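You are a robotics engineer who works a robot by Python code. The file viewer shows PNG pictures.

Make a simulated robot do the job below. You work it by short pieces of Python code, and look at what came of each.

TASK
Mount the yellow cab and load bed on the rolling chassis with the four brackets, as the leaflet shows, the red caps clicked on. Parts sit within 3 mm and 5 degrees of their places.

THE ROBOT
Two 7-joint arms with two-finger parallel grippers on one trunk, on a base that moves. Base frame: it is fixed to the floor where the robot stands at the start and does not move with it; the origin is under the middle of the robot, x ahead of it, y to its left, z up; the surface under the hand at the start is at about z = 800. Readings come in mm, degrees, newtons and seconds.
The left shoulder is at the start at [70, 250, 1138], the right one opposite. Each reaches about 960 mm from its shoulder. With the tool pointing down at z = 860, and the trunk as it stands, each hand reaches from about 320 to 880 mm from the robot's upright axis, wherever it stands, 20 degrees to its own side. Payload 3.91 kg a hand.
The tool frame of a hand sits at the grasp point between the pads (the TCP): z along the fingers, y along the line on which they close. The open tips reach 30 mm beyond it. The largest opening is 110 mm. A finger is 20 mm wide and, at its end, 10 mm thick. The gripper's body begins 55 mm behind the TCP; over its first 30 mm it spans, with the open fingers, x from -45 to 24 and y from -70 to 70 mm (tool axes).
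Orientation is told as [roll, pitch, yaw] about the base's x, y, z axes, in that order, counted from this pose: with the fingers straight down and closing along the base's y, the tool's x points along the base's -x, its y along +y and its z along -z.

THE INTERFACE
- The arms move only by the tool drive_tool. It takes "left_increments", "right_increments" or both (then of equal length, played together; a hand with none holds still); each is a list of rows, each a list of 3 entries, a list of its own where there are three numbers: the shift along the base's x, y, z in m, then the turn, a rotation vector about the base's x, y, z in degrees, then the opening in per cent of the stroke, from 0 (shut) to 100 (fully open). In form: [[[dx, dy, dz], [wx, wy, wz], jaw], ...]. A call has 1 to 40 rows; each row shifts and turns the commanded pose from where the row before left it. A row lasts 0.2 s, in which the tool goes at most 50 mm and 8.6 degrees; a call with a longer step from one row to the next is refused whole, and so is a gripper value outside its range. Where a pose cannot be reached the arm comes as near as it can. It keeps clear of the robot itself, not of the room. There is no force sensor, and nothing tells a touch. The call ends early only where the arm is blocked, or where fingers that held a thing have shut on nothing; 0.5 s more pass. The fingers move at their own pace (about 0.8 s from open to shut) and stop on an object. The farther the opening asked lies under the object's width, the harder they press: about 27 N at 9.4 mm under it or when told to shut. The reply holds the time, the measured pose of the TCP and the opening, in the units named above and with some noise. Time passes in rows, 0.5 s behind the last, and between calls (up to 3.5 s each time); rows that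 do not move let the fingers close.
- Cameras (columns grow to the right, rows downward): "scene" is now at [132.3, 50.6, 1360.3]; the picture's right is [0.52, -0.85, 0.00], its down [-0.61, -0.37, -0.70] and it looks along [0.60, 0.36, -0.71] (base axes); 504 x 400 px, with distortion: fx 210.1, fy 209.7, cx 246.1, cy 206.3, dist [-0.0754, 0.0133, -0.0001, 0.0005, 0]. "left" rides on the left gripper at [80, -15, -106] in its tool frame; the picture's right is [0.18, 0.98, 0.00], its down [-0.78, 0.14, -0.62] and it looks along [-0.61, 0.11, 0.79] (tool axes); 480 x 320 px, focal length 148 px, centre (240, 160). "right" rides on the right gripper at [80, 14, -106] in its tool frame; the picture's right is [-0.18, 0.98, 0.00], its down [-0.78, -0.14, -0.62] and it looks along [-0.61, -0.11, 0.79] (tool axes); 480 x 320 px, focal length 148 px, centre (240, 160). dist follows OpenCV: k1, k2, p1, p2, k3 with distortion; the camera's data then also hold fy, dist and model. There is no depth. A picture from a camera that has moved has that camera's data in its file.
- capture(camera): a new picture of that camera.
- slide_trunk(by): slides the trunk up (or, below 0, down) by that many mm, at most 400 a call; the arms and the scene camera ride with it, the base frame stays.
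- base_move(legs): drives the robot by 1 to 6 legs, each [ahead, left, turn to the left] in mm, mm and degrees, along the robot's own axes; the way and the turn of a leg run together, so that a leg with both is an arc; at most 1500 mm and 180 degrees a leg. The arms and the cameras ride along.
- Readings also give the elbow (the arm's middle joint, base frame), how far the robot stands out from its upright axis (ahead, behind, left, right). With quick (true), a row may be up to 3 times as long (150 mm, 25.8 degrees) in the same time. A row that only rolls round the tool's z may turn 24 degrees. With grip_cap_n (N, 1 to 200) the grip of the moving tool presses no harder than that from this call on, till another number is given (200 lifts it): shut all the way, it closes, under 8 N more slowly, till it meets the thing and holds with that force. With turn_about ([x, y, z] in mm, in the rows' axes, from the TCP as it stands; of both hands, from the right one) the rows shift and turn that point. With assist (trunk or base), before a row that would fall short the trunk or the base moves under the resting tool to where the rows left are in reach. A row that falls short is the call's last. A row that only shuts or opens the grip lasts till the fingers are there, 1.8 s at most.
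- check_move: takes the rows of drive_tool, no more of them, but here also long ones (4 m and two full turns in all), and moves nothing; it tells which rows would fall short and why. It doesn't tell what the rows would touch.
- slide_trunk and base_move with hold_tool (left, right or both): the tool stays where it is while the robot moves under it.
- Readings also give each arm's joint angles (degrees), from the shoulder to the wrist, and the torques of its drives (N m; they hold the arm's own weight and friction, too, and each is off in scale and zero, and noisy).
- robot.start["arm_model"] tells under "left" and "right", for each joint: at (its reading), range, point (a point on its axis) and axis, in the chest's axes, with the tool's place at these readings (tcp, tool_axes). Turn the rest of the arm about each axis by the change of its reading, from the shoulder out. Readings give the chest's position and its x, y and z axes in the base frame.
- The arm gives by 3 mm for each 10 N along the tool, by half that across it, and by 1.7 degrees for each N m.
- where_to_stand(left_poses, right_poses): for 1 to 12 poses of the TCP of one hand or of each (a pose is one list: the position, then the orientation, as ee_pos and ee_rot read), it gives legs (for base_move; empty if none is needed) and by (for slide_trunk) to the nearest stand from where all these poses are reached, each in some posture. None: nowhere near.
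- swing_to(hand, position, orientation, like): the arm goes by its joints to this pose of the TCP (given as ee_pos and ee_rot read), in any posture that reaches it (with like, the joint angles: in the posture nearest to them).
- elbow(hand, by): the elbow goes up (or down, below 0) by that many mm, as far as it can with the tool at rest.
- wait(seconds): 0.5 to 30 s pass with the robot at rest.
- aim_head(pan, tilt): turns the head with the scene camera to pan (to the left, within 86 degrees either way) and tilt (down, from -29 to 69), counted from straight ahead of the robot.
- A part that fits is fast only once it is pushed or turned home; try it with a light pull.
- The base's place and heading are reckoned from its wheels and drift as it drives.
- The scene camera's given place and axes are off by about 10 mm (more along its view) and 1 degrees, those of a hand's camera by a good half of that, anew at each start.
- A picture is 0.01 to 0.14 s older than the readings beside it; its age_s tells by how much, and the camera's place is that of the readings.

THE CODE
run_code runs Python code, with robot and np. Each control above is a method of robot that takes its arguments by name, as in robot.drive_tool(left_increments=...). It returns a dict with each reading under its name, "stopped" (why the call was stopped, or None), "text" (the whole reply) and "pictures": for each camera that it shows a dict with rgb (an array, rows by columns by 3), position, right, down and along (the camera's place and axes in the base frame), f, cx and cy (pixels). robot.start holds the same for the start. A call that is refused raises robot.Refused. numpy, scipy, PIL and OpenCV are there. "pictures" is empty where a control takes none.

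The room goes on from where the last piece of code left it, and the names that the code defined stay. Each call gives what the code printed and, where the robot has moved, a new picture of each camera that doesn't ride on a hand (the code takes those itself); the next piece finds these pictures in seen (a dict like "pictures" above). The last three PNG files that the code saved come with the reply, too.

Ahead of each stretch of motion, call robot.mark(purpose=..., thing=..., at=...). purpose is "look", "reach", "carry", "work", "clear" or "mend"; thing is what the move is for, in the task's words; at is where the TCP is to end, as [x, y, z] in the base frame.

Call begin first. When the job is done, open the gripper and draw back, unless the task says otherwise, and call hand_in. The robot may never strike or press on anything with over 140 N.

Request:
begin()

```text
The code runs in /workdir/runs/start0.
t: 0.0
left_ee_pos: [342.5, 504.6, 1174.4]
left_ee_rot: [-0.1, 0.1, 0.0]
left_width: 109.8
left_joint angles: [34.6, 112.8, -10.5, 117.5, 119.2, -103.0, 21.9]
left_joint torques: [3.19, 16.03, 8.09, -3.38, 0.09, -0.15, 0.08]
left_elbow: [-2.8, 621.8, 1270.5]
right_ee_pos: [526.5, 100.7, 1067.9]
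right_ee_rot: [-0.1, 0.2, 0.0]
right_width: 110.1
right_joint angles: [85.8, 1.2, -66.5, 87.4, -95.7, 113.0, -95.8]
right_joint torques: [25.99, -0.18, 7.97, 1.01, -0.17, 0.06, -0.09]
right_elbow: [468.5, -239.4, 1116.0]
trunk travel left (down, up): [-573.0, 367.0]
robot x, y, heading: [-1.3, 1.8, 0.0]
stands out: [572.0, 290.0, 704.0, 316.0]
chest position: [3.0, 2.4, 1138.3]
chest axes: [[1.0, 0.0, -0.0029], [0.0, 1.0, -0.0021], [0.0029, 0.0021, 1.0]]
head pan, tilt: [31.4, 45.3]
at 0 s; pictures: scene
```

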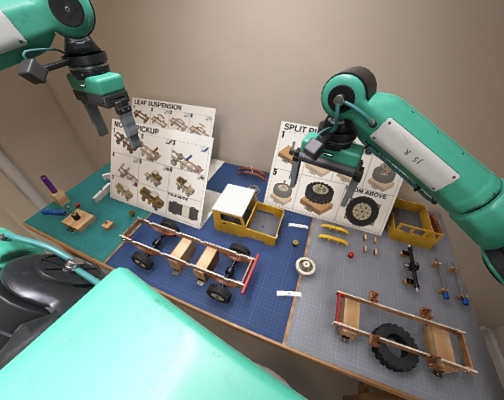

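```python
from PIL import Image
import cv2
print(robot.start.keys())
print(robot.start['text'])
def save(p, name, s=3, crop=None):
    im = Image.fromarray(p['rgb'])
    if crop: im = im.crop(crop)
    im = im.resize((int(im.width*s), int(im.height*s)), Image.LANCZOS)
    im.save(name)
P={}
for c in ['scene','left','right']:
    r = robot.capture(camera=c)
    P[c]=r['pictures'][c]
    print({k:v for k,v in P[c].items() if k!='rgb'})
    save(P[c], c+'0.png', 3)
print(robot.start['arm_model'])
```

```text
dict_keys(['stopped', 'text', 't', 'left_ee_pos', 'left_ee_rot', 'left_width', 'left_joint angles', 'left_joint torques', 'left_elbow', 'right_ee_pos', 'right_ee_rot', 'right_width', 'right_joint angles', 'right_joint torques', 'right_elbow', 'trunk travel left (down, up)', 'robot x, y, heading', 'stands out', 'chest position', 'chest axes', 'head pan, tilt', 'pictures', 'arm_model'])
t: 0.0
left_ee_pos: [342.5, 504.6, 1174.4]
left_ee_rot: [-0.1, 0.1, 0.0]
left_width: 109.8
left_joint angles: [34.6, 112.8, -10.5, 117.5, 119.2, -103.0, 21.9]
left_joint torques: [3.19, 16.03, 8.09, -3.38, 0.09, -0.15, 0.08]
left_elbow: [-2.8, 621.8, 1270.5]
right_ee_pos: [526.5, 100.7, 1067.9]
right_ee_rot: [-0.1, 0.2, 0.0]
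right_width: 110.1
right_joint angles: [85.8, 1.2, -66.5, 87.4, -95.7, 113.0, -95.8]
right_joint torques: [25.99, -0.18, 7.97, 1.01, -0.17, 0.06, -0.09]
right_elbow: [468.5, -239.4, 1116.0]
trunk travel left (down, up): [-573.0, 367.0]
robot x, y, heading: [-1.3, 1.8, 0.0]
stands out: [572.0, 290.0, 704.0, 316.0]
chest position: [3.0, 2.4, 1138.3]
chest axes: [[1.0, 0.0, -0.0029], [0.0, 1.0, -0.0021], [0.0029, 0.0021, 1.0]]
head pan, tilt: [31.4, 45.3]
{'position': array([ 132.3,   50.6, 1360.3]), 'right': array([ 5.205e-01, -8.539e-01,  3.000e-04]), 'down': array([-0.6086, -0.3713, -0.7012]), 'along': array([ 0.5989,  0.3648, -0.7129]), 'f': 210.1, 'cx': 246.1, 'cy': 206.3, 'fy': 209.7, 'dist': array([-0.0754,  0.0133, -0.0001,  0.0005,  0.    ]), 'model': 'radial', 'age_s': 0.036}
{'position': array([ 262. ,  490.7, 1280.4]), 'right': array([-0.18  ,  0.9837, -0.0014]), 'down': array([0.7767, 0.143 , 0.6134]), 'along': array([ 0.6035,  0.1094, -0.7898]), 'f': 148.0, 'cx': 240.0, 'cy': 160.0, 'age_s': 0.04}
{'position': array([ 446.9,  113.5, 1173.2]), 'right': array([ 0.1792,  0.9838, -0.0024]), 'down': array([ 0.7761, -0.1398,  0.6149]), 'along': array([ 0.6046, -0.112 , -0.7886]), 'f': 148.0, 'cx': 240.0, 'cy': 160.0, 'age_s': 0.045}
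{'left': {'at': [34.63, 112.76, -10.49, 117.5, 119.18, -102.99, 21.88], 'range': [[-66.0, 170.0], [-23.0, 147.0], [-147.0, 147.0], [2.0, 144.0], [-164.0, 164.0], [-115.0, 115.0], [-172.0, 172.0]], 'point': [[66.7, 172.0, 0.9], [66.7, 247.6, 1.1], [40.2, 358.2, 39.4], [-3.6, 617.6, 137.4], [107.8, 591.5, 173.9], [335.0, 500.0, 231.3], [335.3, 500.1, 176.3]], 'axis': [[0.0, -1.0, -0.0021], [0.8211, -0.0012, 0.5707], [0.2208, -0.9215, -0.3196], [0.3679, 0.3821, -0.8477], [-0.9031, 0.3638, -0.228], [-0.3726, -0.928, -0.0048], [-0.0048, -0.0033, 1.0]], 'slides': [False, False, False, False, False, False, False], 'tcp': [335.9, 500.6, 41.3], 'tool_axes': [[-1.0, -0.0002, -0.0048], [-0.0002, 1.0, 0.0033], [0.0048, 0.0033, -1.0]]}, 'right': {'at': [85.83, 1.18, -66.54, 87.45, -95.74, 113.0, -95.77], 'range': [[-66.0, 170.0], [-23.0, 147.0], [-147.0, 147.0], [2.0, 144.0], [-164.0, 164.0], [-115.0, 115.0], [-172.0, 172.0]], 'point': [[66.7, -176.8, 0.2], [66.7, -252.4, 0.0], [186.4, -254.9, -8.4], [466.5, -242.3, -20.0], [497.2, -135.2, 24.9], [520.1, 94.8, 124.1], [520.4, 95.0, 69.1]], 'axis': [[0.0, -1.0, -0.0021], [-0.0698, 0.0021, -0.9976], [0.9973, -0.0205, -0.0698], [0.0558, -0.3999, 0.9148], [0.0911, 0.9145, 0.3942], [-0.9949, 0.101, -0.0045], [0.0048, 0.0034, -1.0]], 'slides': [False, False, False, False, False, False, False], 'tcp': [521.0, 95.5, -65.9], 'tool_axes': [[-1.0, 0.0005, -0.0048], [0.0005, 1.0, 0.0034], [0.0048, 0.0034, -1.0]]}}
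at 0 s; pictures: scene0.png, left0.png, right0.png
```

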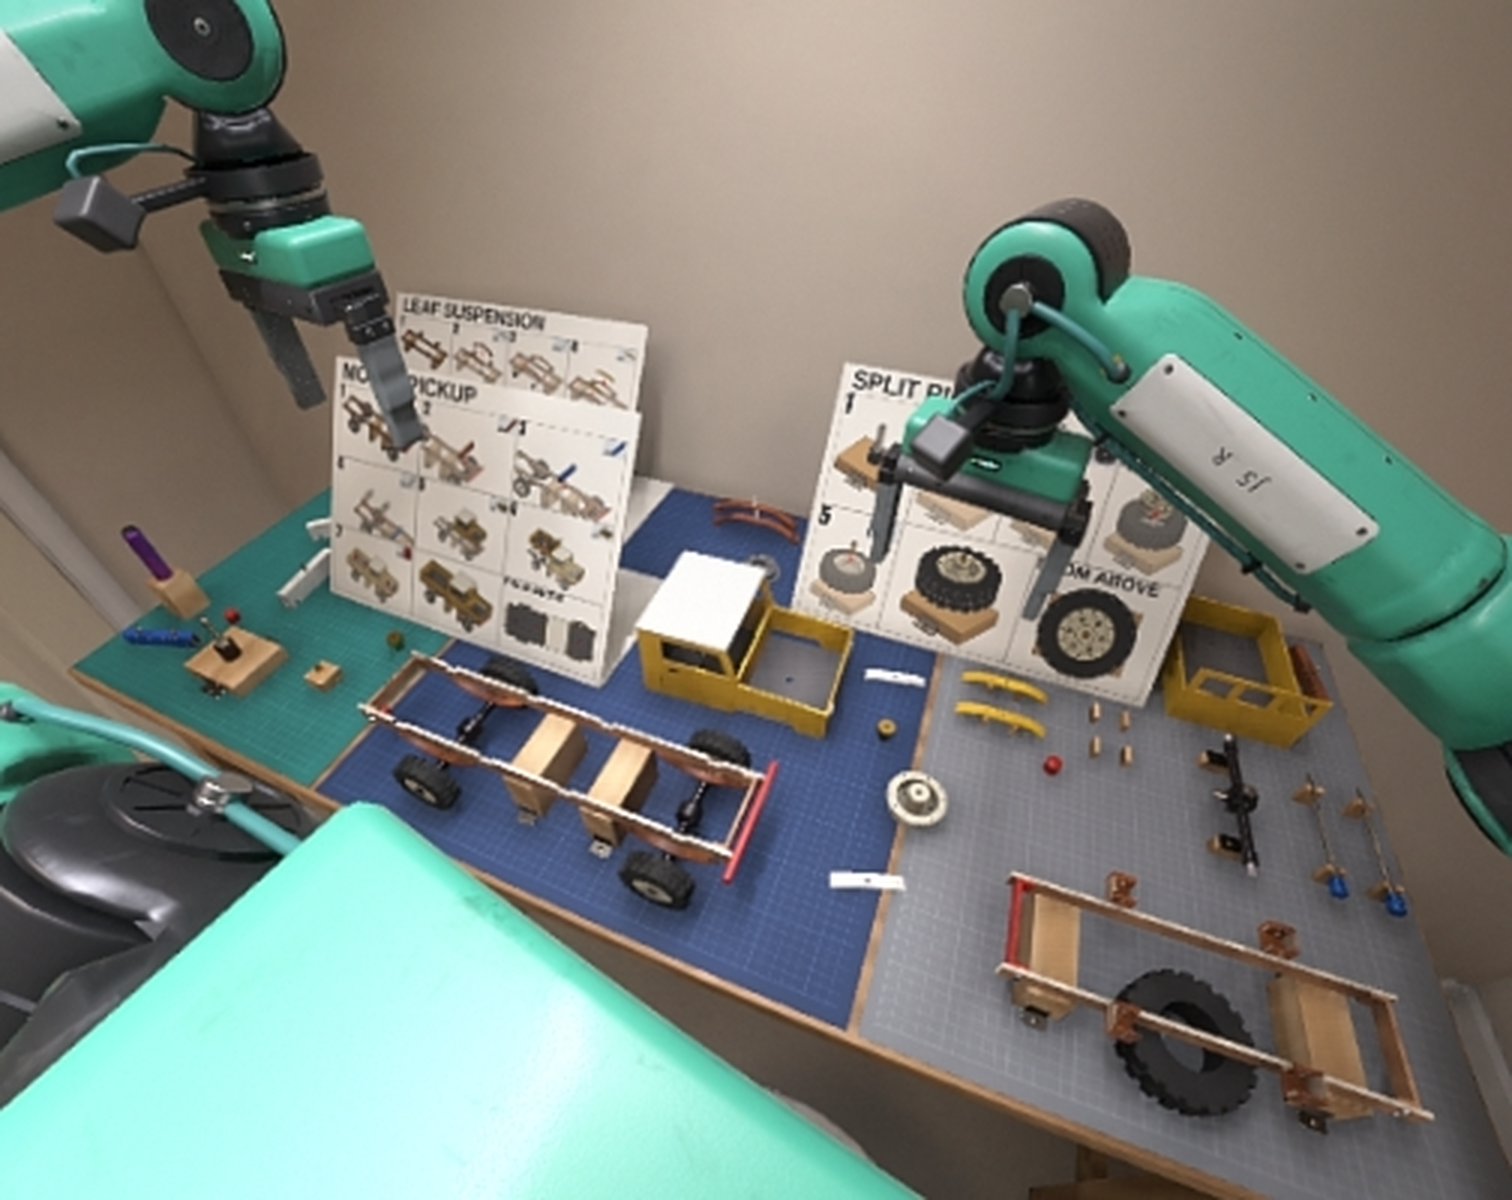

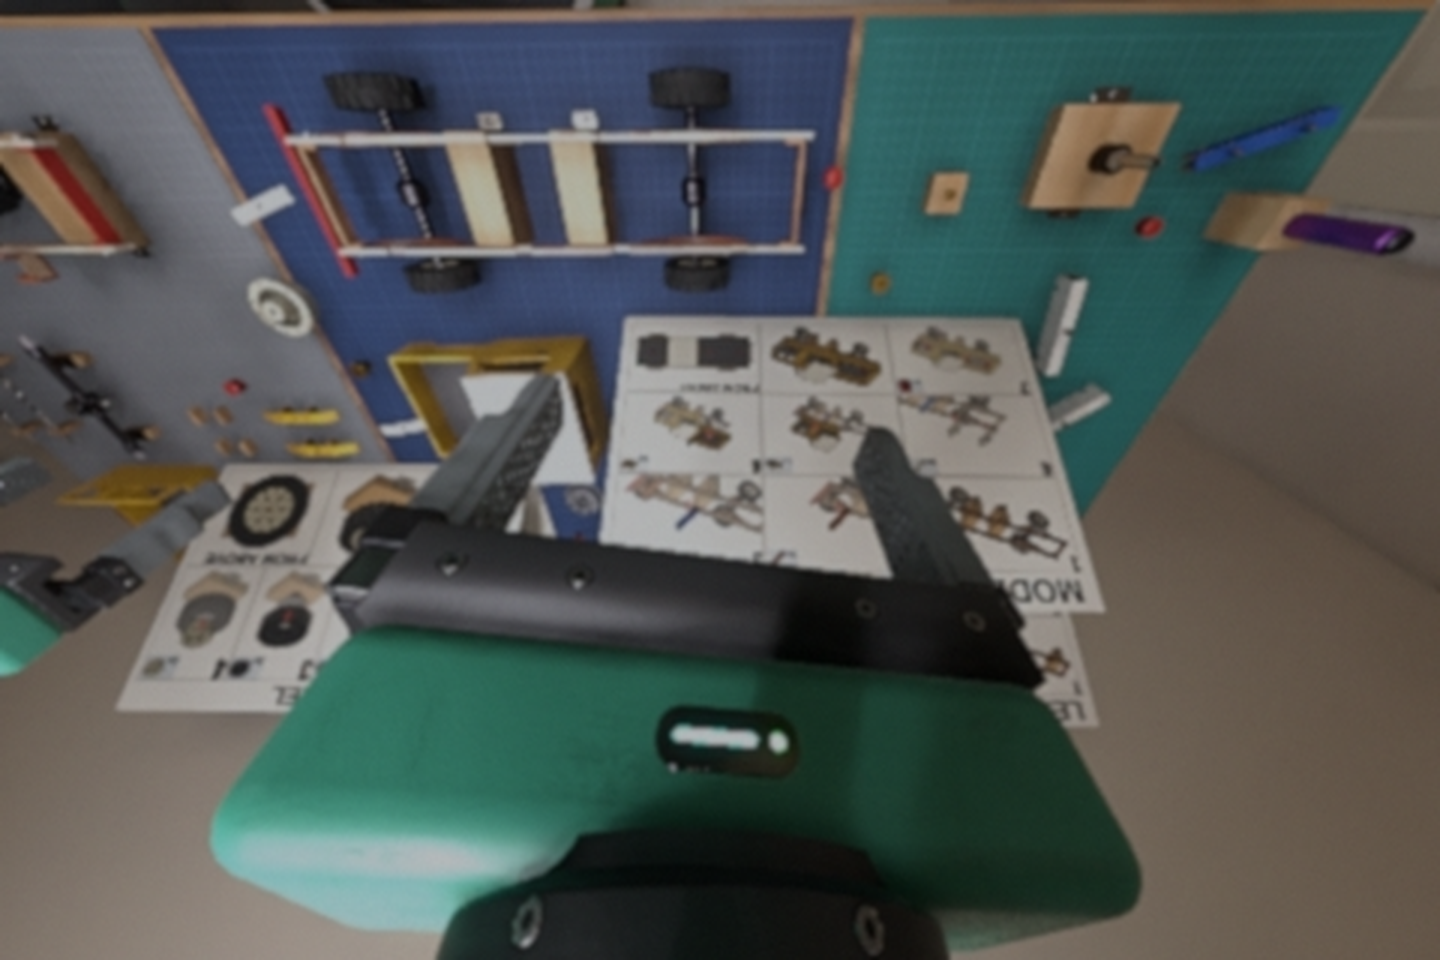

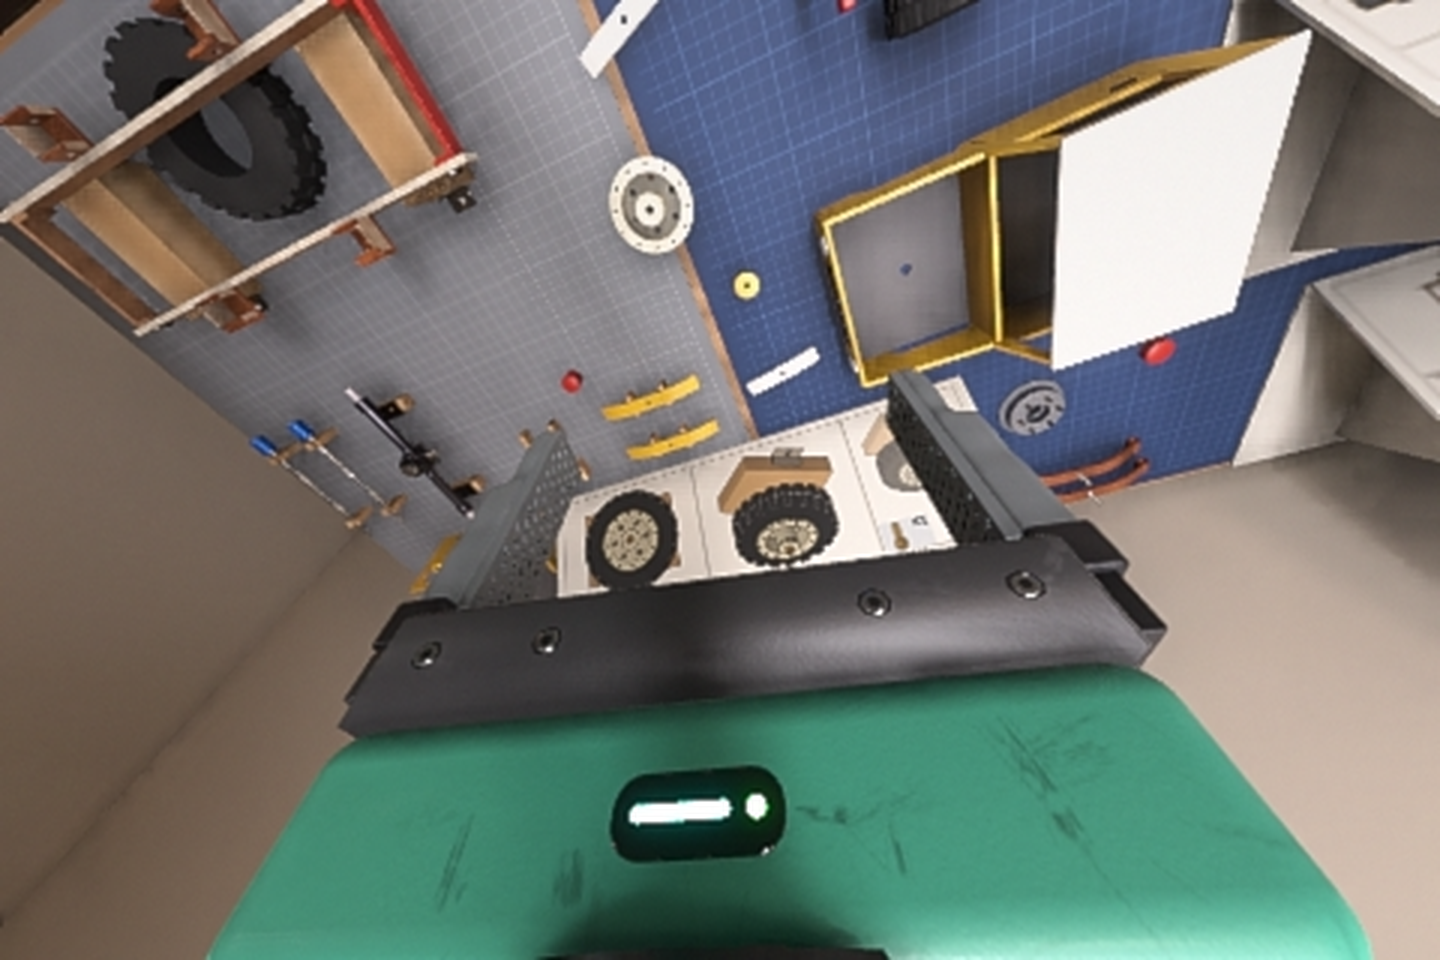

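```python
def cap(c, n=6):
    acc=None
    for i in range(n):
        p = robot.capture(camera=c)['pictures'][c]
        a = p['rgb'].astype(np.float32)
        acc = a if acc is None else acc+a
    q=dict(p); q['rgb']=np.clip(acc/n+0.5,0,255).astype(np.uint8)
    return q
S0=cap('scene'); L0=cap('left'); R0=cap('right')
save(S0,'a.png',10,(100,90,225,235))
im=Image.fromarray(L0['rgb']).crop((190,95,380,215)).rotate(180).resize((1520,960),Image.LANCZOS); im.save('b.png')
print(robot.capture(camera='scene')['text'])
```

```text
taken
at 0 s; pictures: a.png, b.png
```

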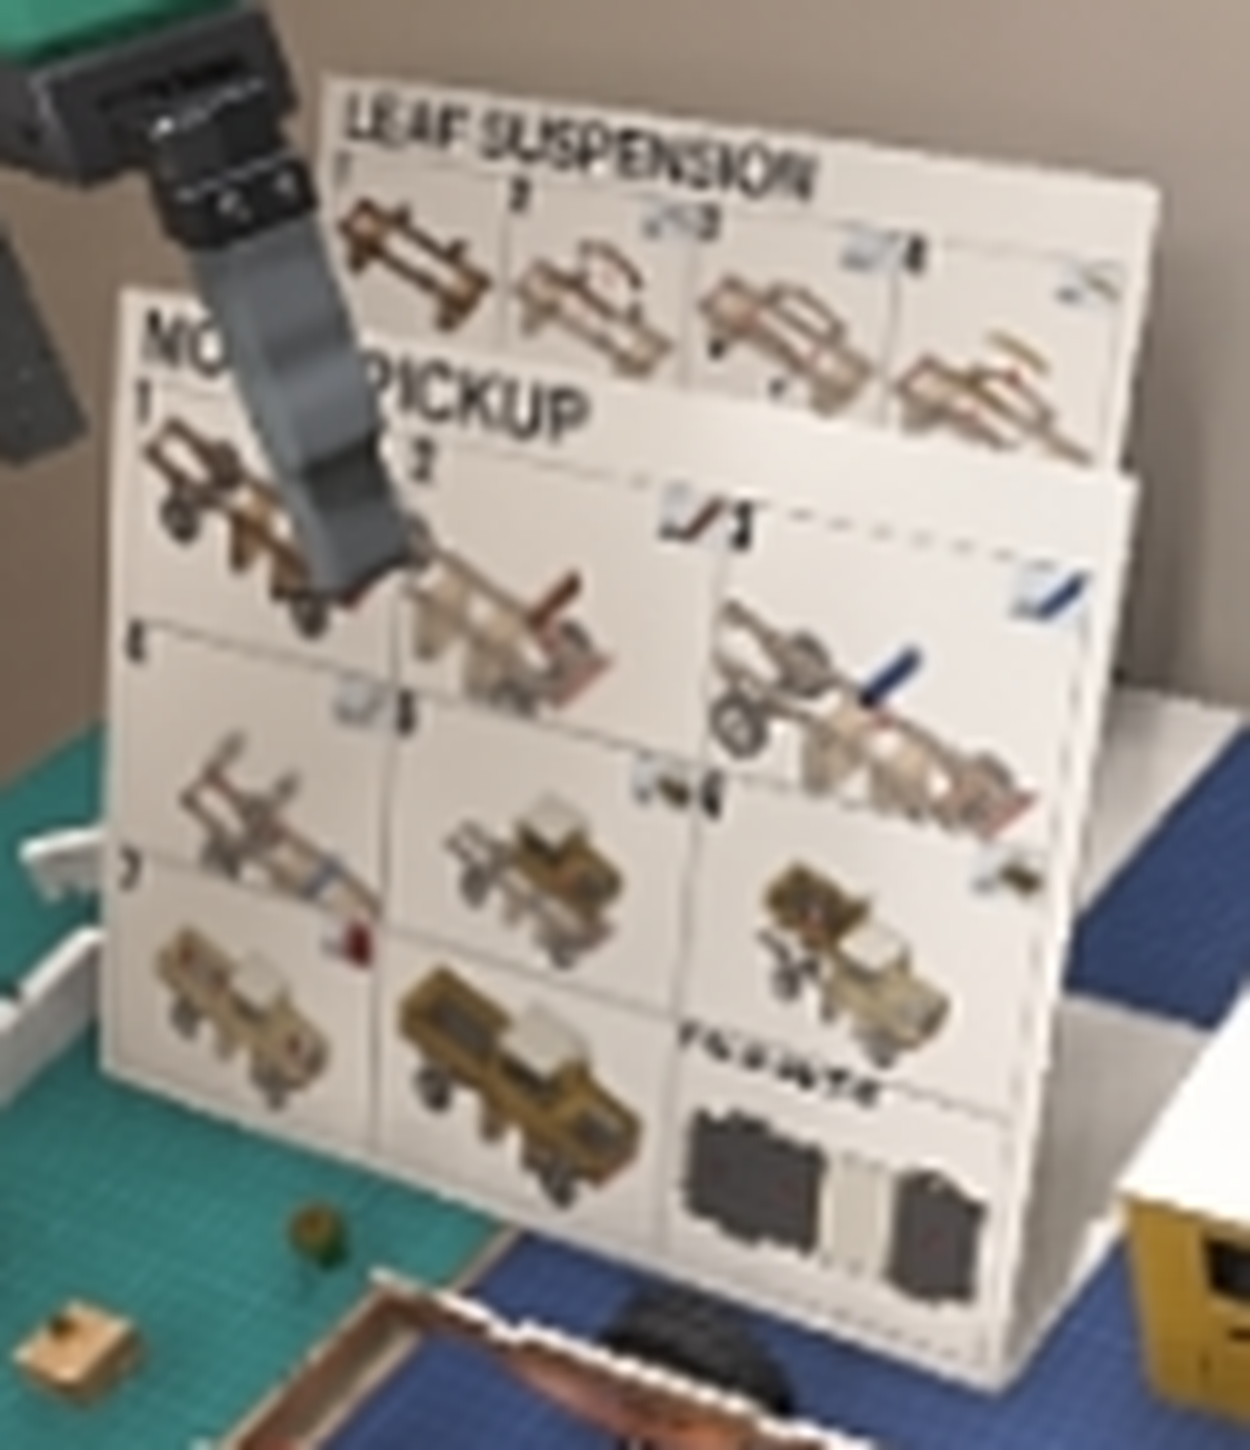

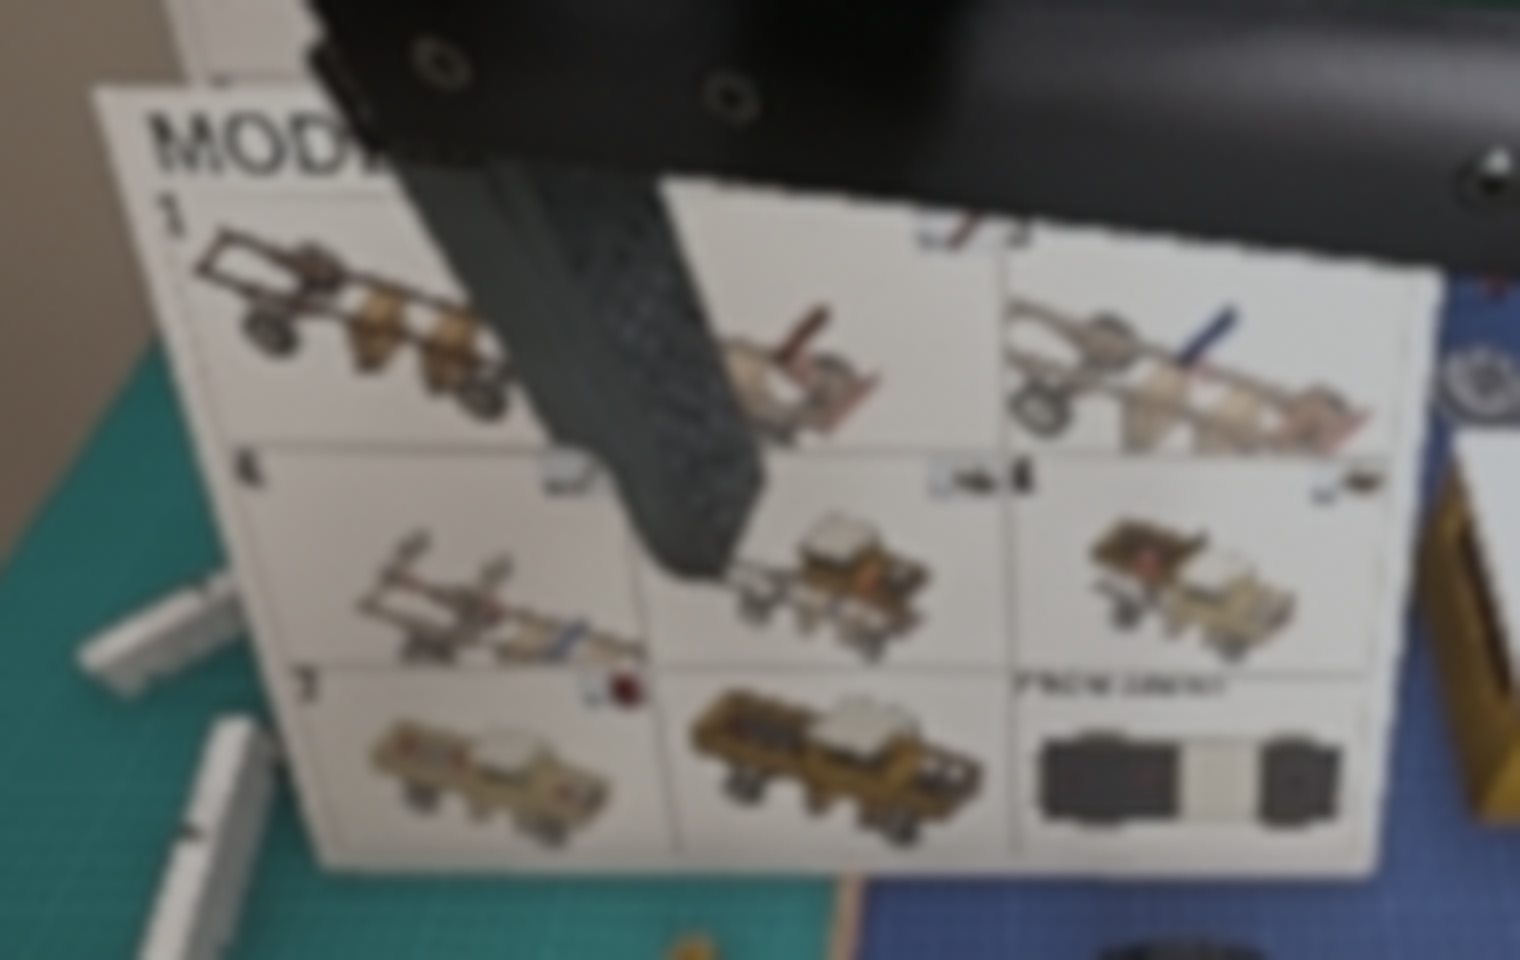

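```python
def proj(p, X):
    X=np.asarray(X,float); d=X-p['position']
    x=d@p['right']; y=d@p['down']; z=d@p['along']
    a=x/z; b=y/z
    if 'dist' in p:
        k1,k2,p1,p2,k3=p['dist']; r2=a*a+b*b
        g=1+k1*r2+k2*r2**2+k3*r2**3
        a,b=a*g+2*p1*a*b+p2*(r2+2*a*a), b*g+p1*(r2+2*b*b)+2*p2*a*b
    u=p['f']*a+p['cx']; v=p.get('fy',p['f'])*b+p['cy']
    u=np.where(z>1,u,-1e4); v=np.where(z>1,v,-1e4)
    return np.stack([u,v],-1)
def ray(p,u,v):
    if 'dist' in p:
        K=np.array([[p['f'],0,p['cx']],[0,p['fy'],p['cy']],[0,0,1]])
        a,b=cv2.undistortPointsIter(np.array([[[u,v]]],float),K,np.array(p['dist']),None,None,(3,100,1e-9))[0,0]
    else:
        a=(u-p['cx'])/p['f']; b=(v-p['cy'])/p['f']
    d=a*p['right']+b*p['down']+p['along']; return d/np.linalg.norm(d)
def hit(p,u,v,z=800):
    d=ray(p,u,v); return p['position']+d*(z-p['position'][2])/d[2]
def tri(obs):
    A=np.zeros((3,3)); b=np.zeros(3)
    for p,u,v in obs:
        d=ray(p,u,v); M=np.eye(3)-np.outer(d,d); A+=M; b+=M@p['position']
    X=np.linalg.solve(A,b)
    return X,[np.round(proj(p,X)-[u,v],1) for p,u,v in obs]
def ortho(p,name,xr,yr,z=800,s=1.0,grid=100):
    # up = +x, left = +y
    xs=np.arange(xr[1],xr[0],-1/s); ys=np.arange(yr[1],yr[0],-1/s)
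    Y,X=np.meshgrid(ys,xs)
    uv=proj(p,np.stack([X,Y,np.full_like(X,z)],-1)).astype(np.float32)
    im=cv2.remap(p['rgb'],uv[...,0],uv[...,1],cv2.INTER_CUBIC)
    im=np.ascontiguousarray(im)
    if grid:
        ov=im.copy()
        for x in np.arange(np.ceil(xr[0]/grid)*grid,xr[1],grid):
            r=int(round((xr[1]-x)*s)); cv2.line(ov,(0,r),(im.shape[1],r),(0,255,255),1)
        for y in np.arange(np.ceil(yr[0]/grid)*grid,yr[1],grid):
            c=int(round((yr[1]-y)*s)); cv2.line(ov,(c,0),(c,im.shape[0]),(0,255,255),1)
        im=cv2.addWeighted(ov,0.35,im,0.65,0)
        for x in np.arange(np.ceil(xr[0]/grid)*grid,xr[1],grid):
            r=int(round((xr[1]-x)*s)); cv2.putText(im,'%d'%x,(2,r-2),0,0.45,(255,255,0),1)
        for y in np.arange(np.ceil(yr[0]/grid)*grid,yr[1],grid):
            c=int(round((yr[1]-y)*s)); cv2.putText(im,'%d'%y,(c+2,12),0,0.45,(255,255,0),1)
    if name: Image.fromarray(im).save(name)
    return im
ortho(S0,'a.png',(200,1100),(-600,1200),s=0.9)
ortho(L0,'b.png',(200,1100),(-600,1200),s=0.9)
ortho(R0,'c.png',(200,1100),(-600,1200),s=0.9)
print(tri([(S0,1052/3,765/3),(R0,572/3,381/3),(L0,234/3,386/3)]))
print(tri([(S0,232/3,615/3),(L0,1150/3,228/3)]))
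print(tri([(S0,867/3,880/3),(R0,623/3,19/3),(L0,263/3,205/3)]))
print(hit(L0,833/3,178/3,810), hit(R0,1158/3,351/3,810))
```

```text
(array([606.98207011, -55.75210664, 779.95740877]), [array([0.7, 0.3]), array([1.8, 0.4]), array([-1. , -0.6])])
(array([258.10930737, 893.84877184, 811.49596081]), [array([-0.3,  0. ]), array([-0.4,  0.3])])
(array([387.3565192 ,  68.03371703, 787.7849969 ]), [array([0. , 0.2]), array([2.8, 3.6]), array([-2.4, -2.1])])
[273.45173436 592.96735916 810.        ] [655.12487361 450.29291392 810.        ]
at 0 s; pictures: a.png, b.png, c.png
```

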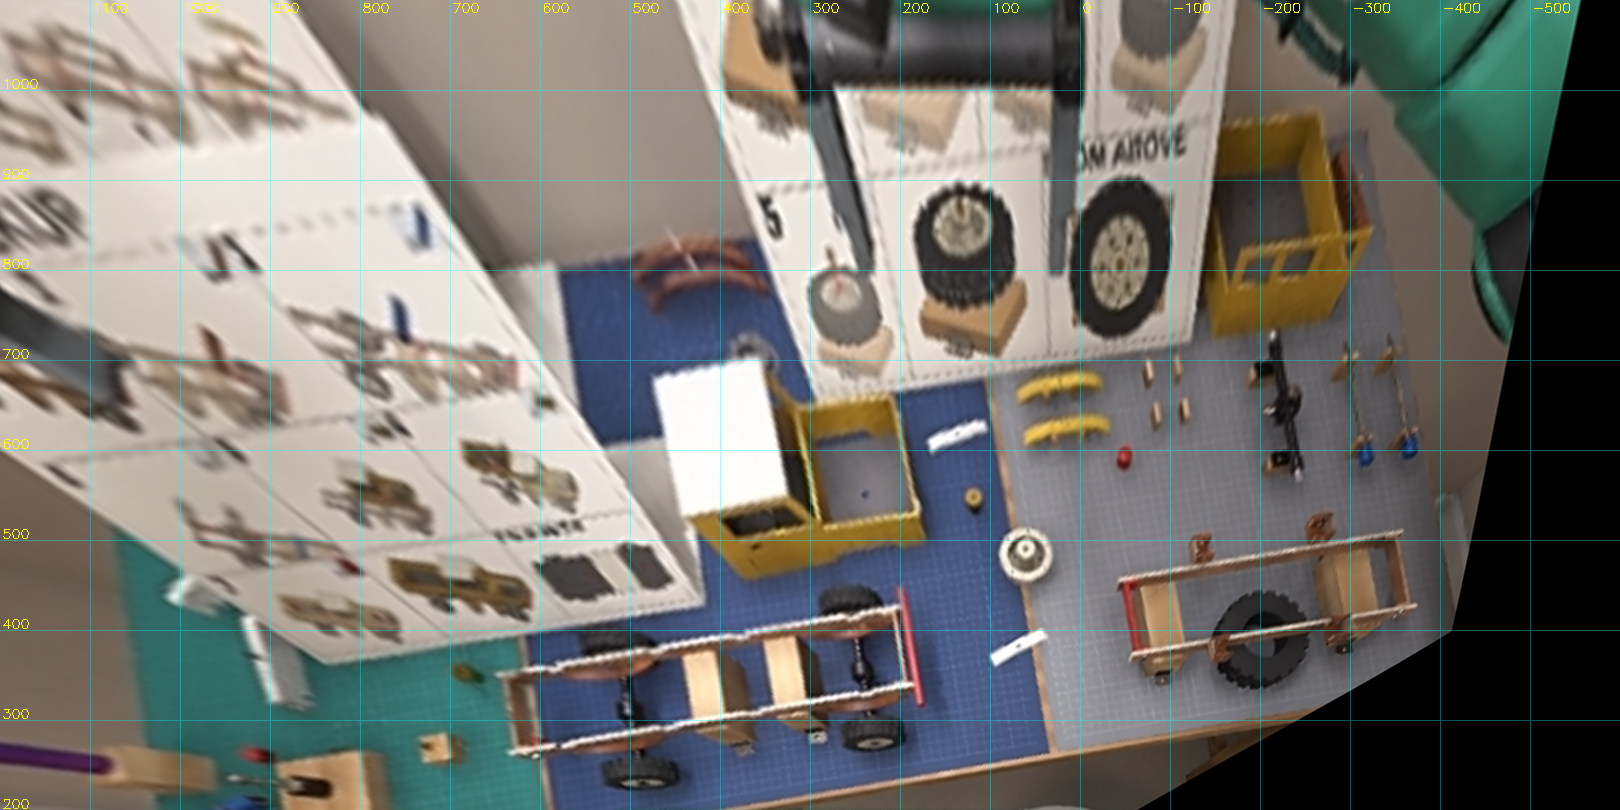

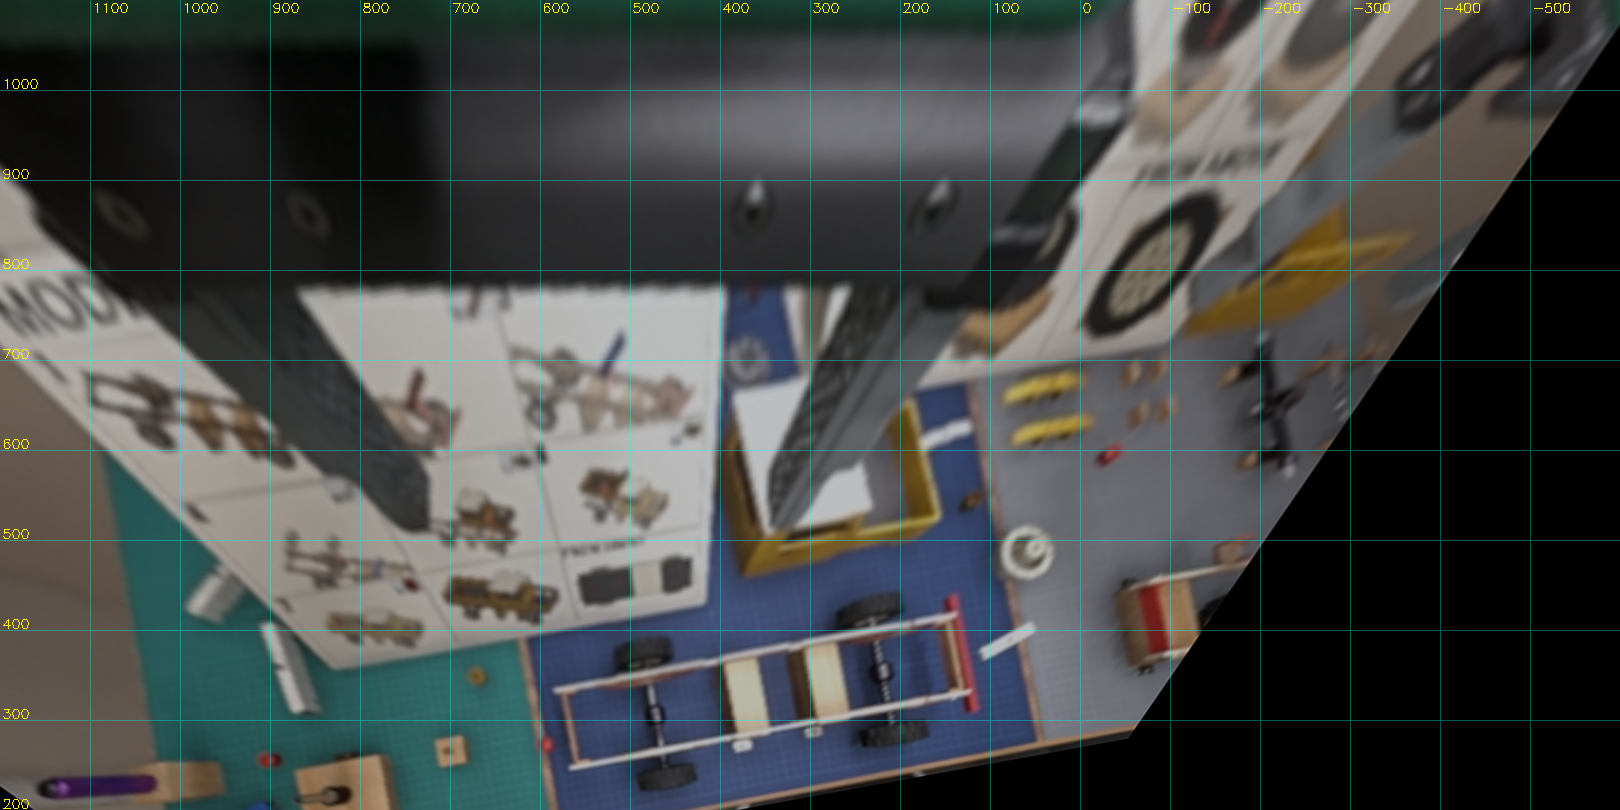

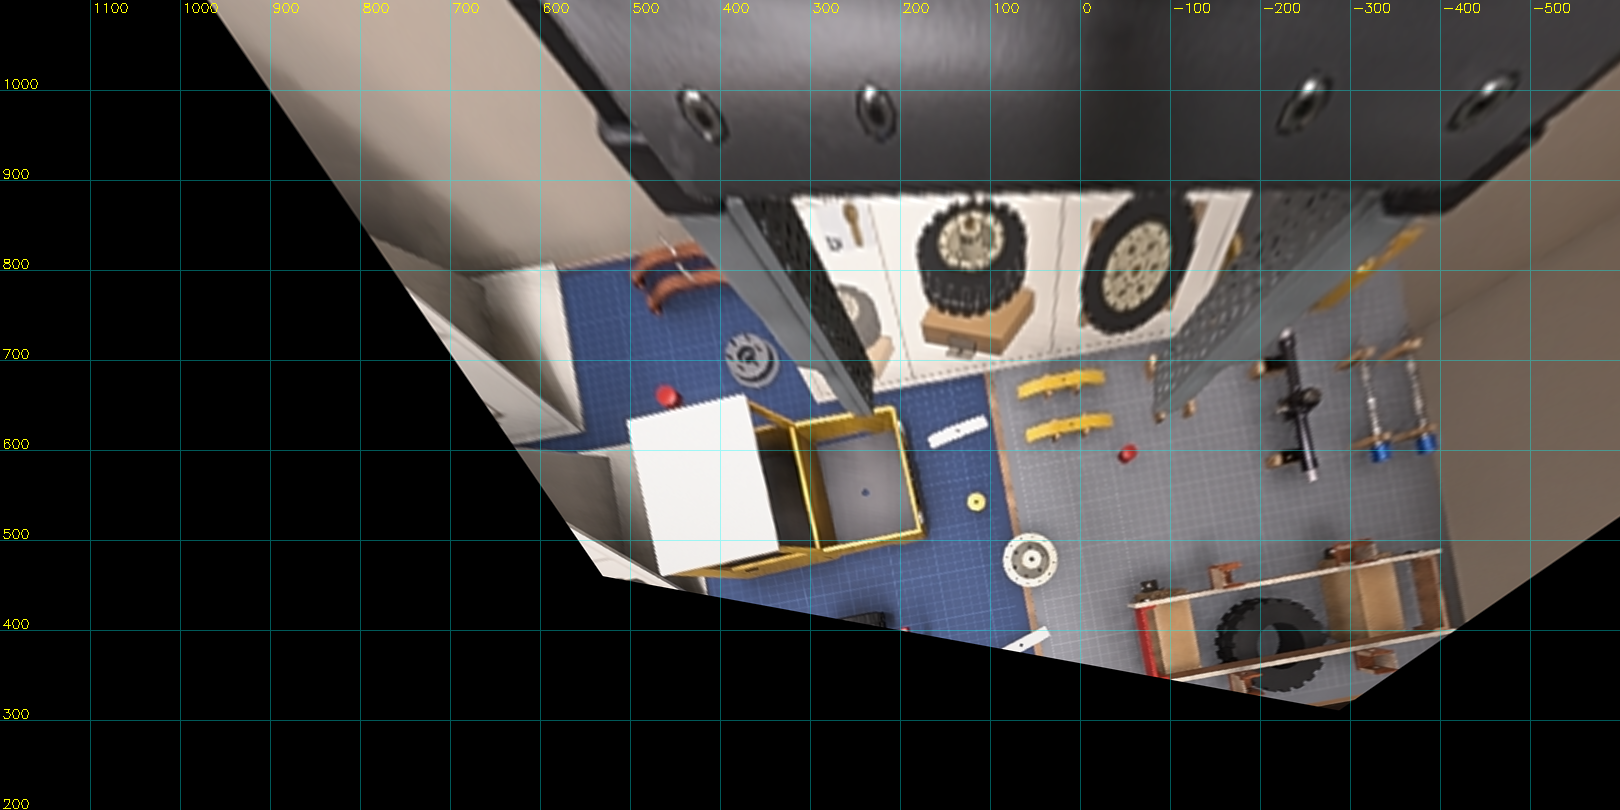

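```python
save(S0,'a.png',9,(110,205,275,315))
save(S0,'b.png',14,(375,185,460,260))
im=Image.fromarray(L0['rgb']).crop((260,10,480,160)).rotate(180).resize((1540,1050),Image.LANCZOS); im.save('c.png')
```

```text
at 0 s; pictures: a.png, b.png, c.png
```

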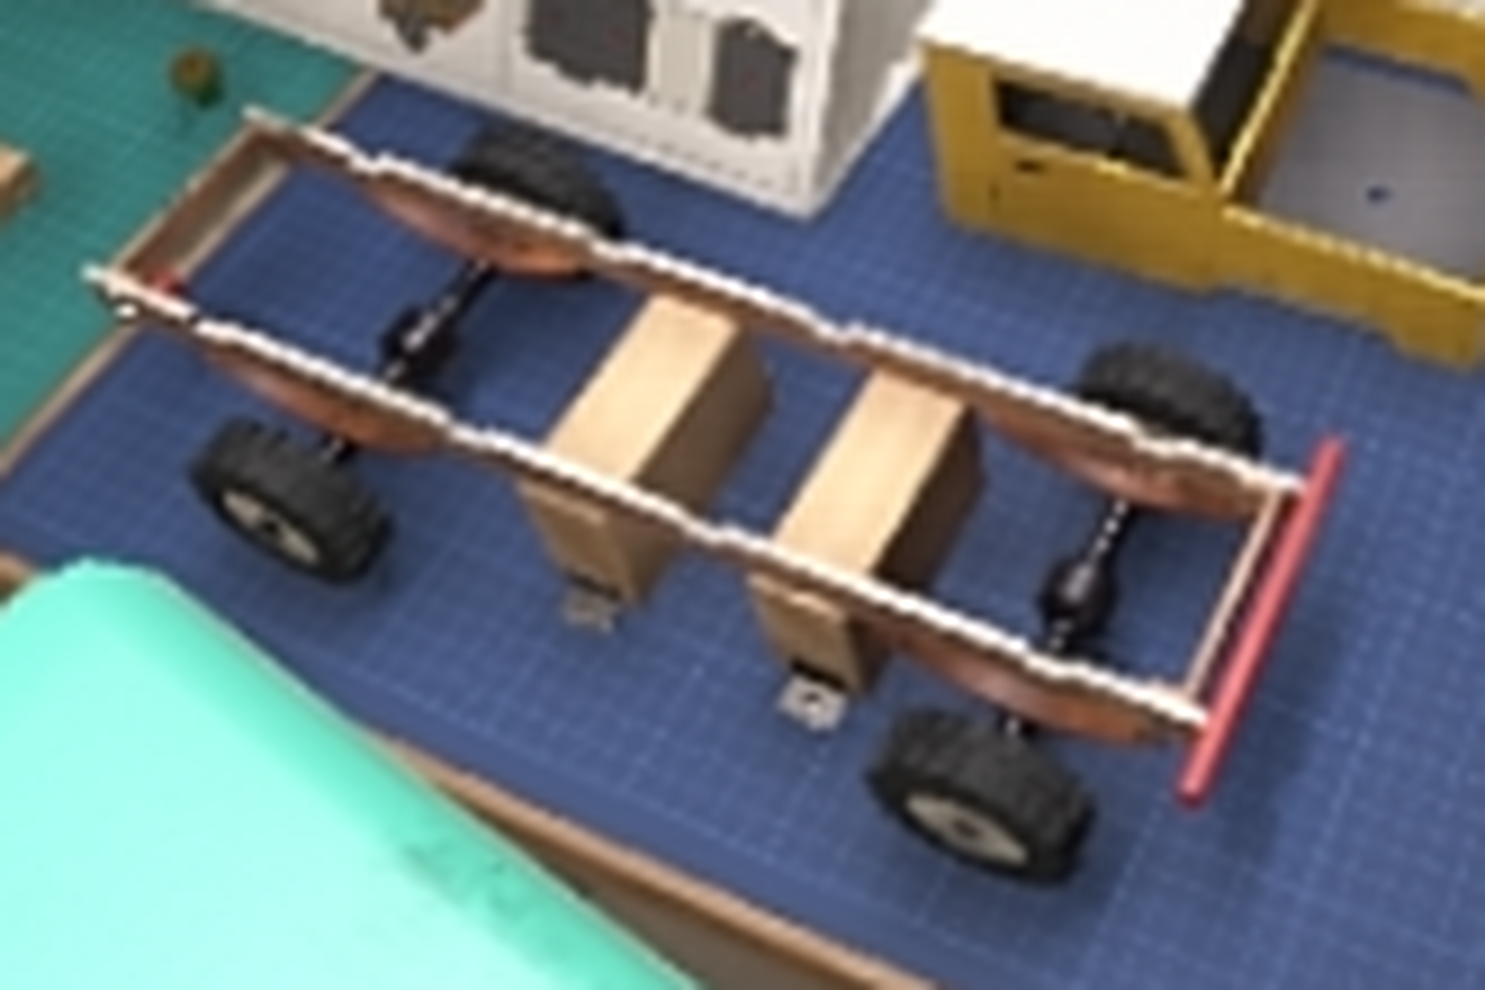

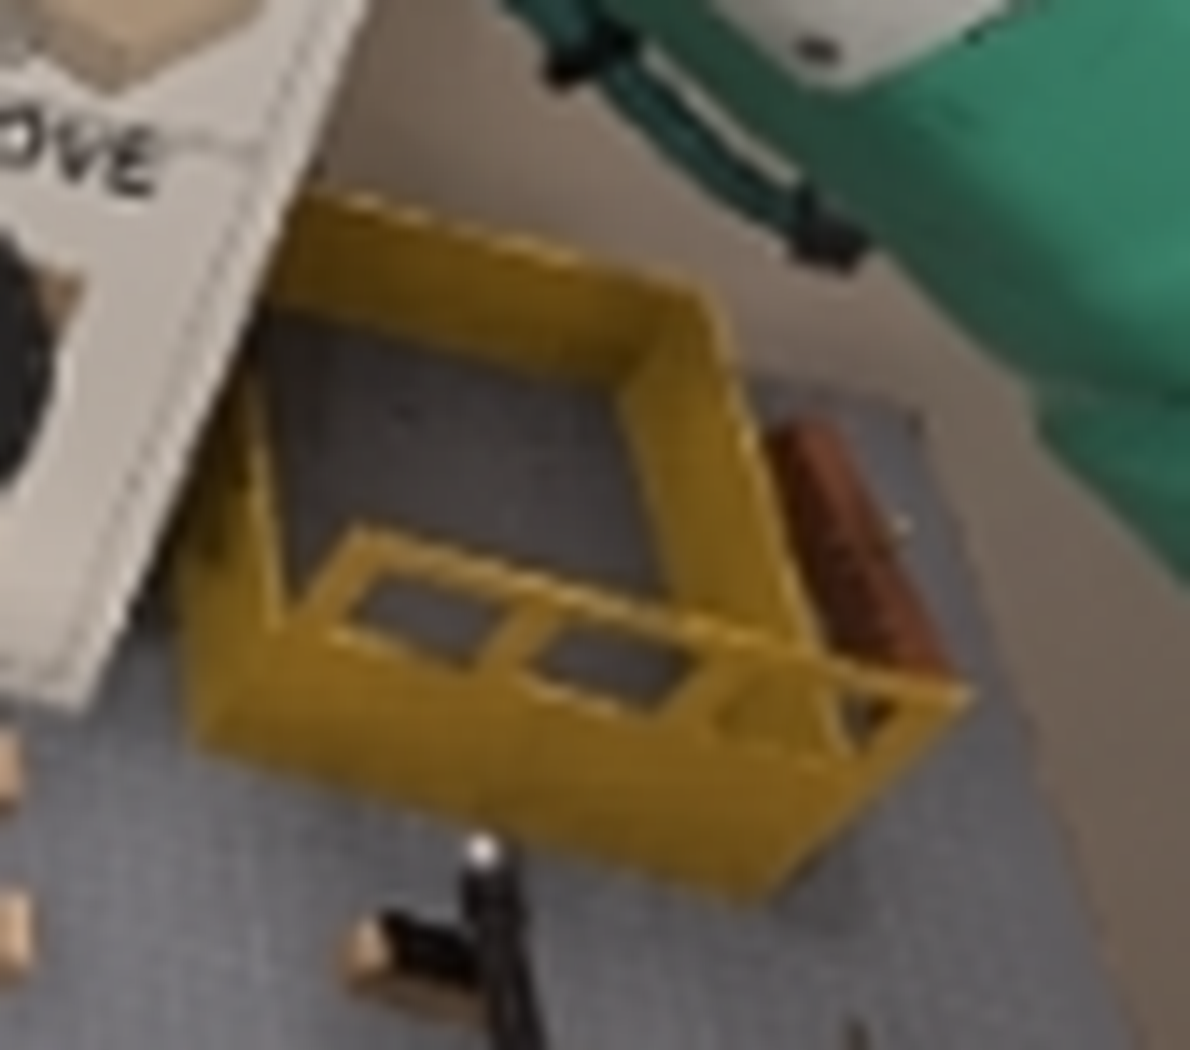

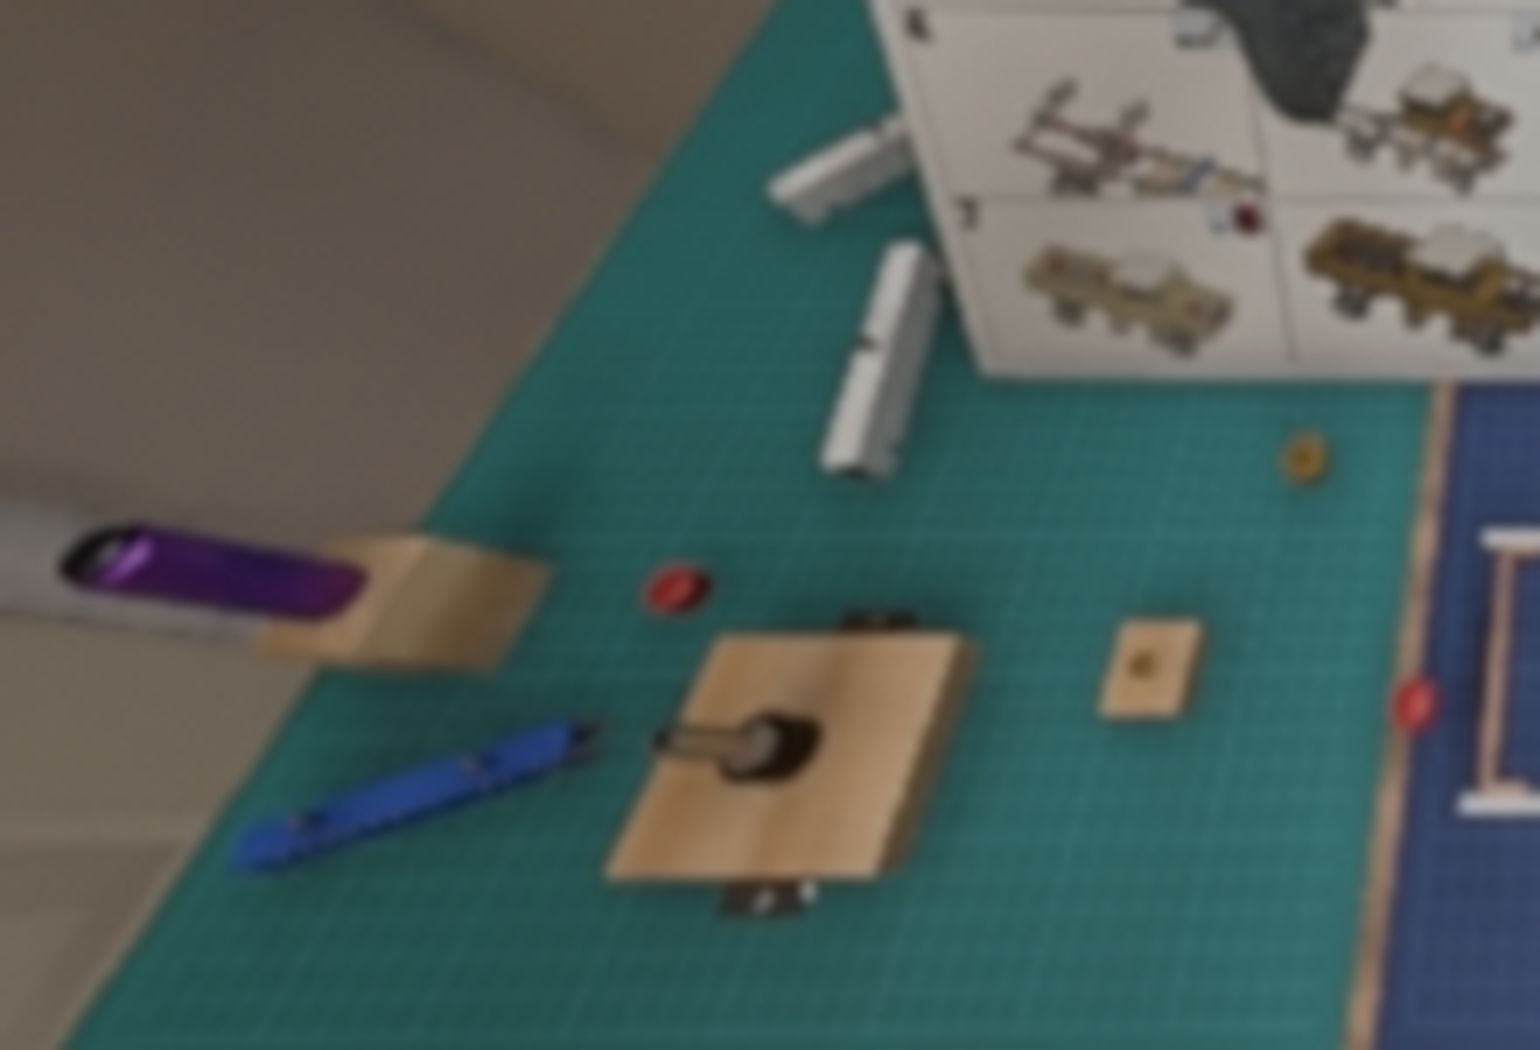

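```python
np.set_printoptions(precision=2,suppress=True)
for uv in [(439.3,222.3),(433.2,215.7),(441.8,233.2)]:
    print('brown',hit(S0,*uv,828),hit(S0,*uv,845))
for uv in [(200,745),(760,905),(915,410)]:
    print('bed bottom',hit(S0,uv[0]/14+375,uv[1]/14+185,800))
def Lc(x,y): return (480-x/7,160-y/7)
for n,uv in [('w1a',(840,465)),('w1b',(905,245)),('w2a',(778,195)),('w2pin',(880,135)),('blue a',(240,855)),('blue b',(580,735))]:
    print(n,hit(L0,*Lc(*uv),828))
print('rail rear near',tri([(S0,110+85/9,205+270/9),(L0,815/3,134/3)]))
print('rail rear far',tri([(S0,110+247/9,205+112/9),(L0,804/3,249/3)]))
print('bumper near',tri([(S0,110+1190/9,205+795/9),(L0,270/3,104/3)]))
print('bumper far',tri([(S0,110+1333/9,205+440/9),(L0,350/3,276/3)]))
print('leaflet TL',tri([(S0,337/3,356/3),(L0,1105/3,612/3)]))
print('roof near-rear',tri([(S0,636/3,627/3),(R0,1310/3,32/3),(L0,560/3,374/3)]))
print('roof far-rear',tri([(S0,686/3,551/3),(R0,1236/3,310/3),(L0,594/3,484/3)]))
print('roof near-front',tri([(S0,728/3,653/3),(R0,1061/3,137/3),(L0,461/3,378/3)]))
print('roof far-front',tri([(S0,768/3,570/3),(R0,1053/3,369/3)]))
print('hood near-front',tri([(S0,831/3,711/3),(R0,817/3,212/3),(L0,388/3,355/3)]))
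for z in (1050,1080,1110): print('split TL',hit(S0,845/3,362/3,z),'TR',hit(L0,118/3,708/3,z))
print('chest corner',hit(S0,120,267,1230))
for i in range(3):
    r=robot.capture(camera='right'); p=r['pictures']['right']; print(r.keys(),p['position'],p['along']*100)
print(robot.where_to_stand(right_poses=[[850,-280,840,0,0,9],[360,225,930,0,0,9]],left_poses=[[440,930,840,0,0,-50],[180,930,840,0,0,110]]))
print(robot.where_to_stand(right_poses=[[850,-280,840,0,0,9],[360,225,930,0,0,9]]))
```

```text
brown [ 864.1  -294.94  828.  ] [ 840.73 -283.91  845.  ]
brown [ 889.08 -276.01  828.  ] [ 864.91 -265.58  845.  ]
brown [ 811.65 -300.18  828.  ] [ 789.96 -288.97  845.  ]
bed bottom [ 724.62 -151.31  800.  ]
bed bottom [ 744.29 -276.05  800.  ]
bed bottom [ 953.11 -319.34  800.  ]
w1a [308.22 848.3  828.  ]
w1b [399.84 882.94 828.  ]
w2a [412.02 959.31 828.  ]
w2pin [450.74 932.48 828.  ]
blue a [161.73 964.26 828.  ]
blue b [210.85 878.9  828.  ]
rail rear near (array([247.87, 558.4 , 870.65]), [array([ 0.4, -0.2]), array([ 0.3, -0.6])])
rail rear far (array([323.48, 573.14, 867.02]), [array([ 0., -0.]), array([ 0. , -0.1])])
bumper near (array([301.71, 163.05, 854.42]), [array([ 0.6, -0.7]), array([ 0. , -1.1])])
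bumper far (array([417.35, 184.05, 856.23]), [array([ 0.4, -0.5]), array([ 0.1, -0.7])])
leaflet TL (array([ 513.25,  859.96, 1058.14]), [array([-0.3,  0.6]), array([-0.2,  0.9])])
roof near-rear (array([459.7 , 374.97, 894.83]), [array([-0.5, -0.5]), array([-2.2,  1.5]), array([-0.3, -0.5])])
roof far-rear (array([588.9 , 405.64, 892.49]), [array([-1.3, -0.6]), array([-3.,  1.]), array([-0.5, -0.2])])
roof near-front (array([482.17, 279.89, 889.16]), [array([-1.2, -0.6]), array([-2.2,  3. ]), array([-0.8, -1. ])])
roof far-front (array([601.06, 299.27, 902.89]), [array([-0.4, -0.8]), array([-1.6, -0.6])])
hood near-front (array([506.11, 171.74, 828.54]), [array([-1.5,  1.7]), array([1.5, 3.7]), array([-1.9, -0.3])])
split TL [ 823.21  323.95 1050.  ] TR [ 869.24  -70.02 1050.  ]
split TL [ 756.41  297.52 1080.  ] TR [ 790.17    2.99 1080.  ]
split TL [ 689.61  271.1  1110.  ] TR [ 711.1   76.  1110. ]
chest corner [ 145.46  161.27 1230.  ]
dict_keys(['stopped', 'text', 'taken', 'pictures']) [ 446.9  113.5 1173.2] [ 60.46 -11.2  -78.86]
dict_keys(['stopped', 'text', 'taken', 'pictures']) [ 446.9  113.5 1173.2] [ 60.46 -11.2  -78.86]
dict_keys(['stopped', 'text', 'taken', 'pictures']) [ 446.9  113.5 1173.2] [ 60.46 -11.2  -78.86]
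{'stopped': None, 'text': 'legs: [[75.0, 150.0, 0.0], [0.0, 0.0, 15.0]]\nby: -100.0', 'legs': [[75.0, 150.0, 0.0], [0.0, 0.0, 15.0]], 'by': -100.0, 'pictures': {}}
{'stopped': None, 'text': 'legs: [[150.0, 0.0, 0.0], [0.0, 0.0, 15.0]]\nby: 0.0', 'legs': [[150.0, 0.0, 0.0], [0.0, 0.0, 15.0]], 'by': 0.0, 'pictures': {}}
at 0 s; pictures: scene
```

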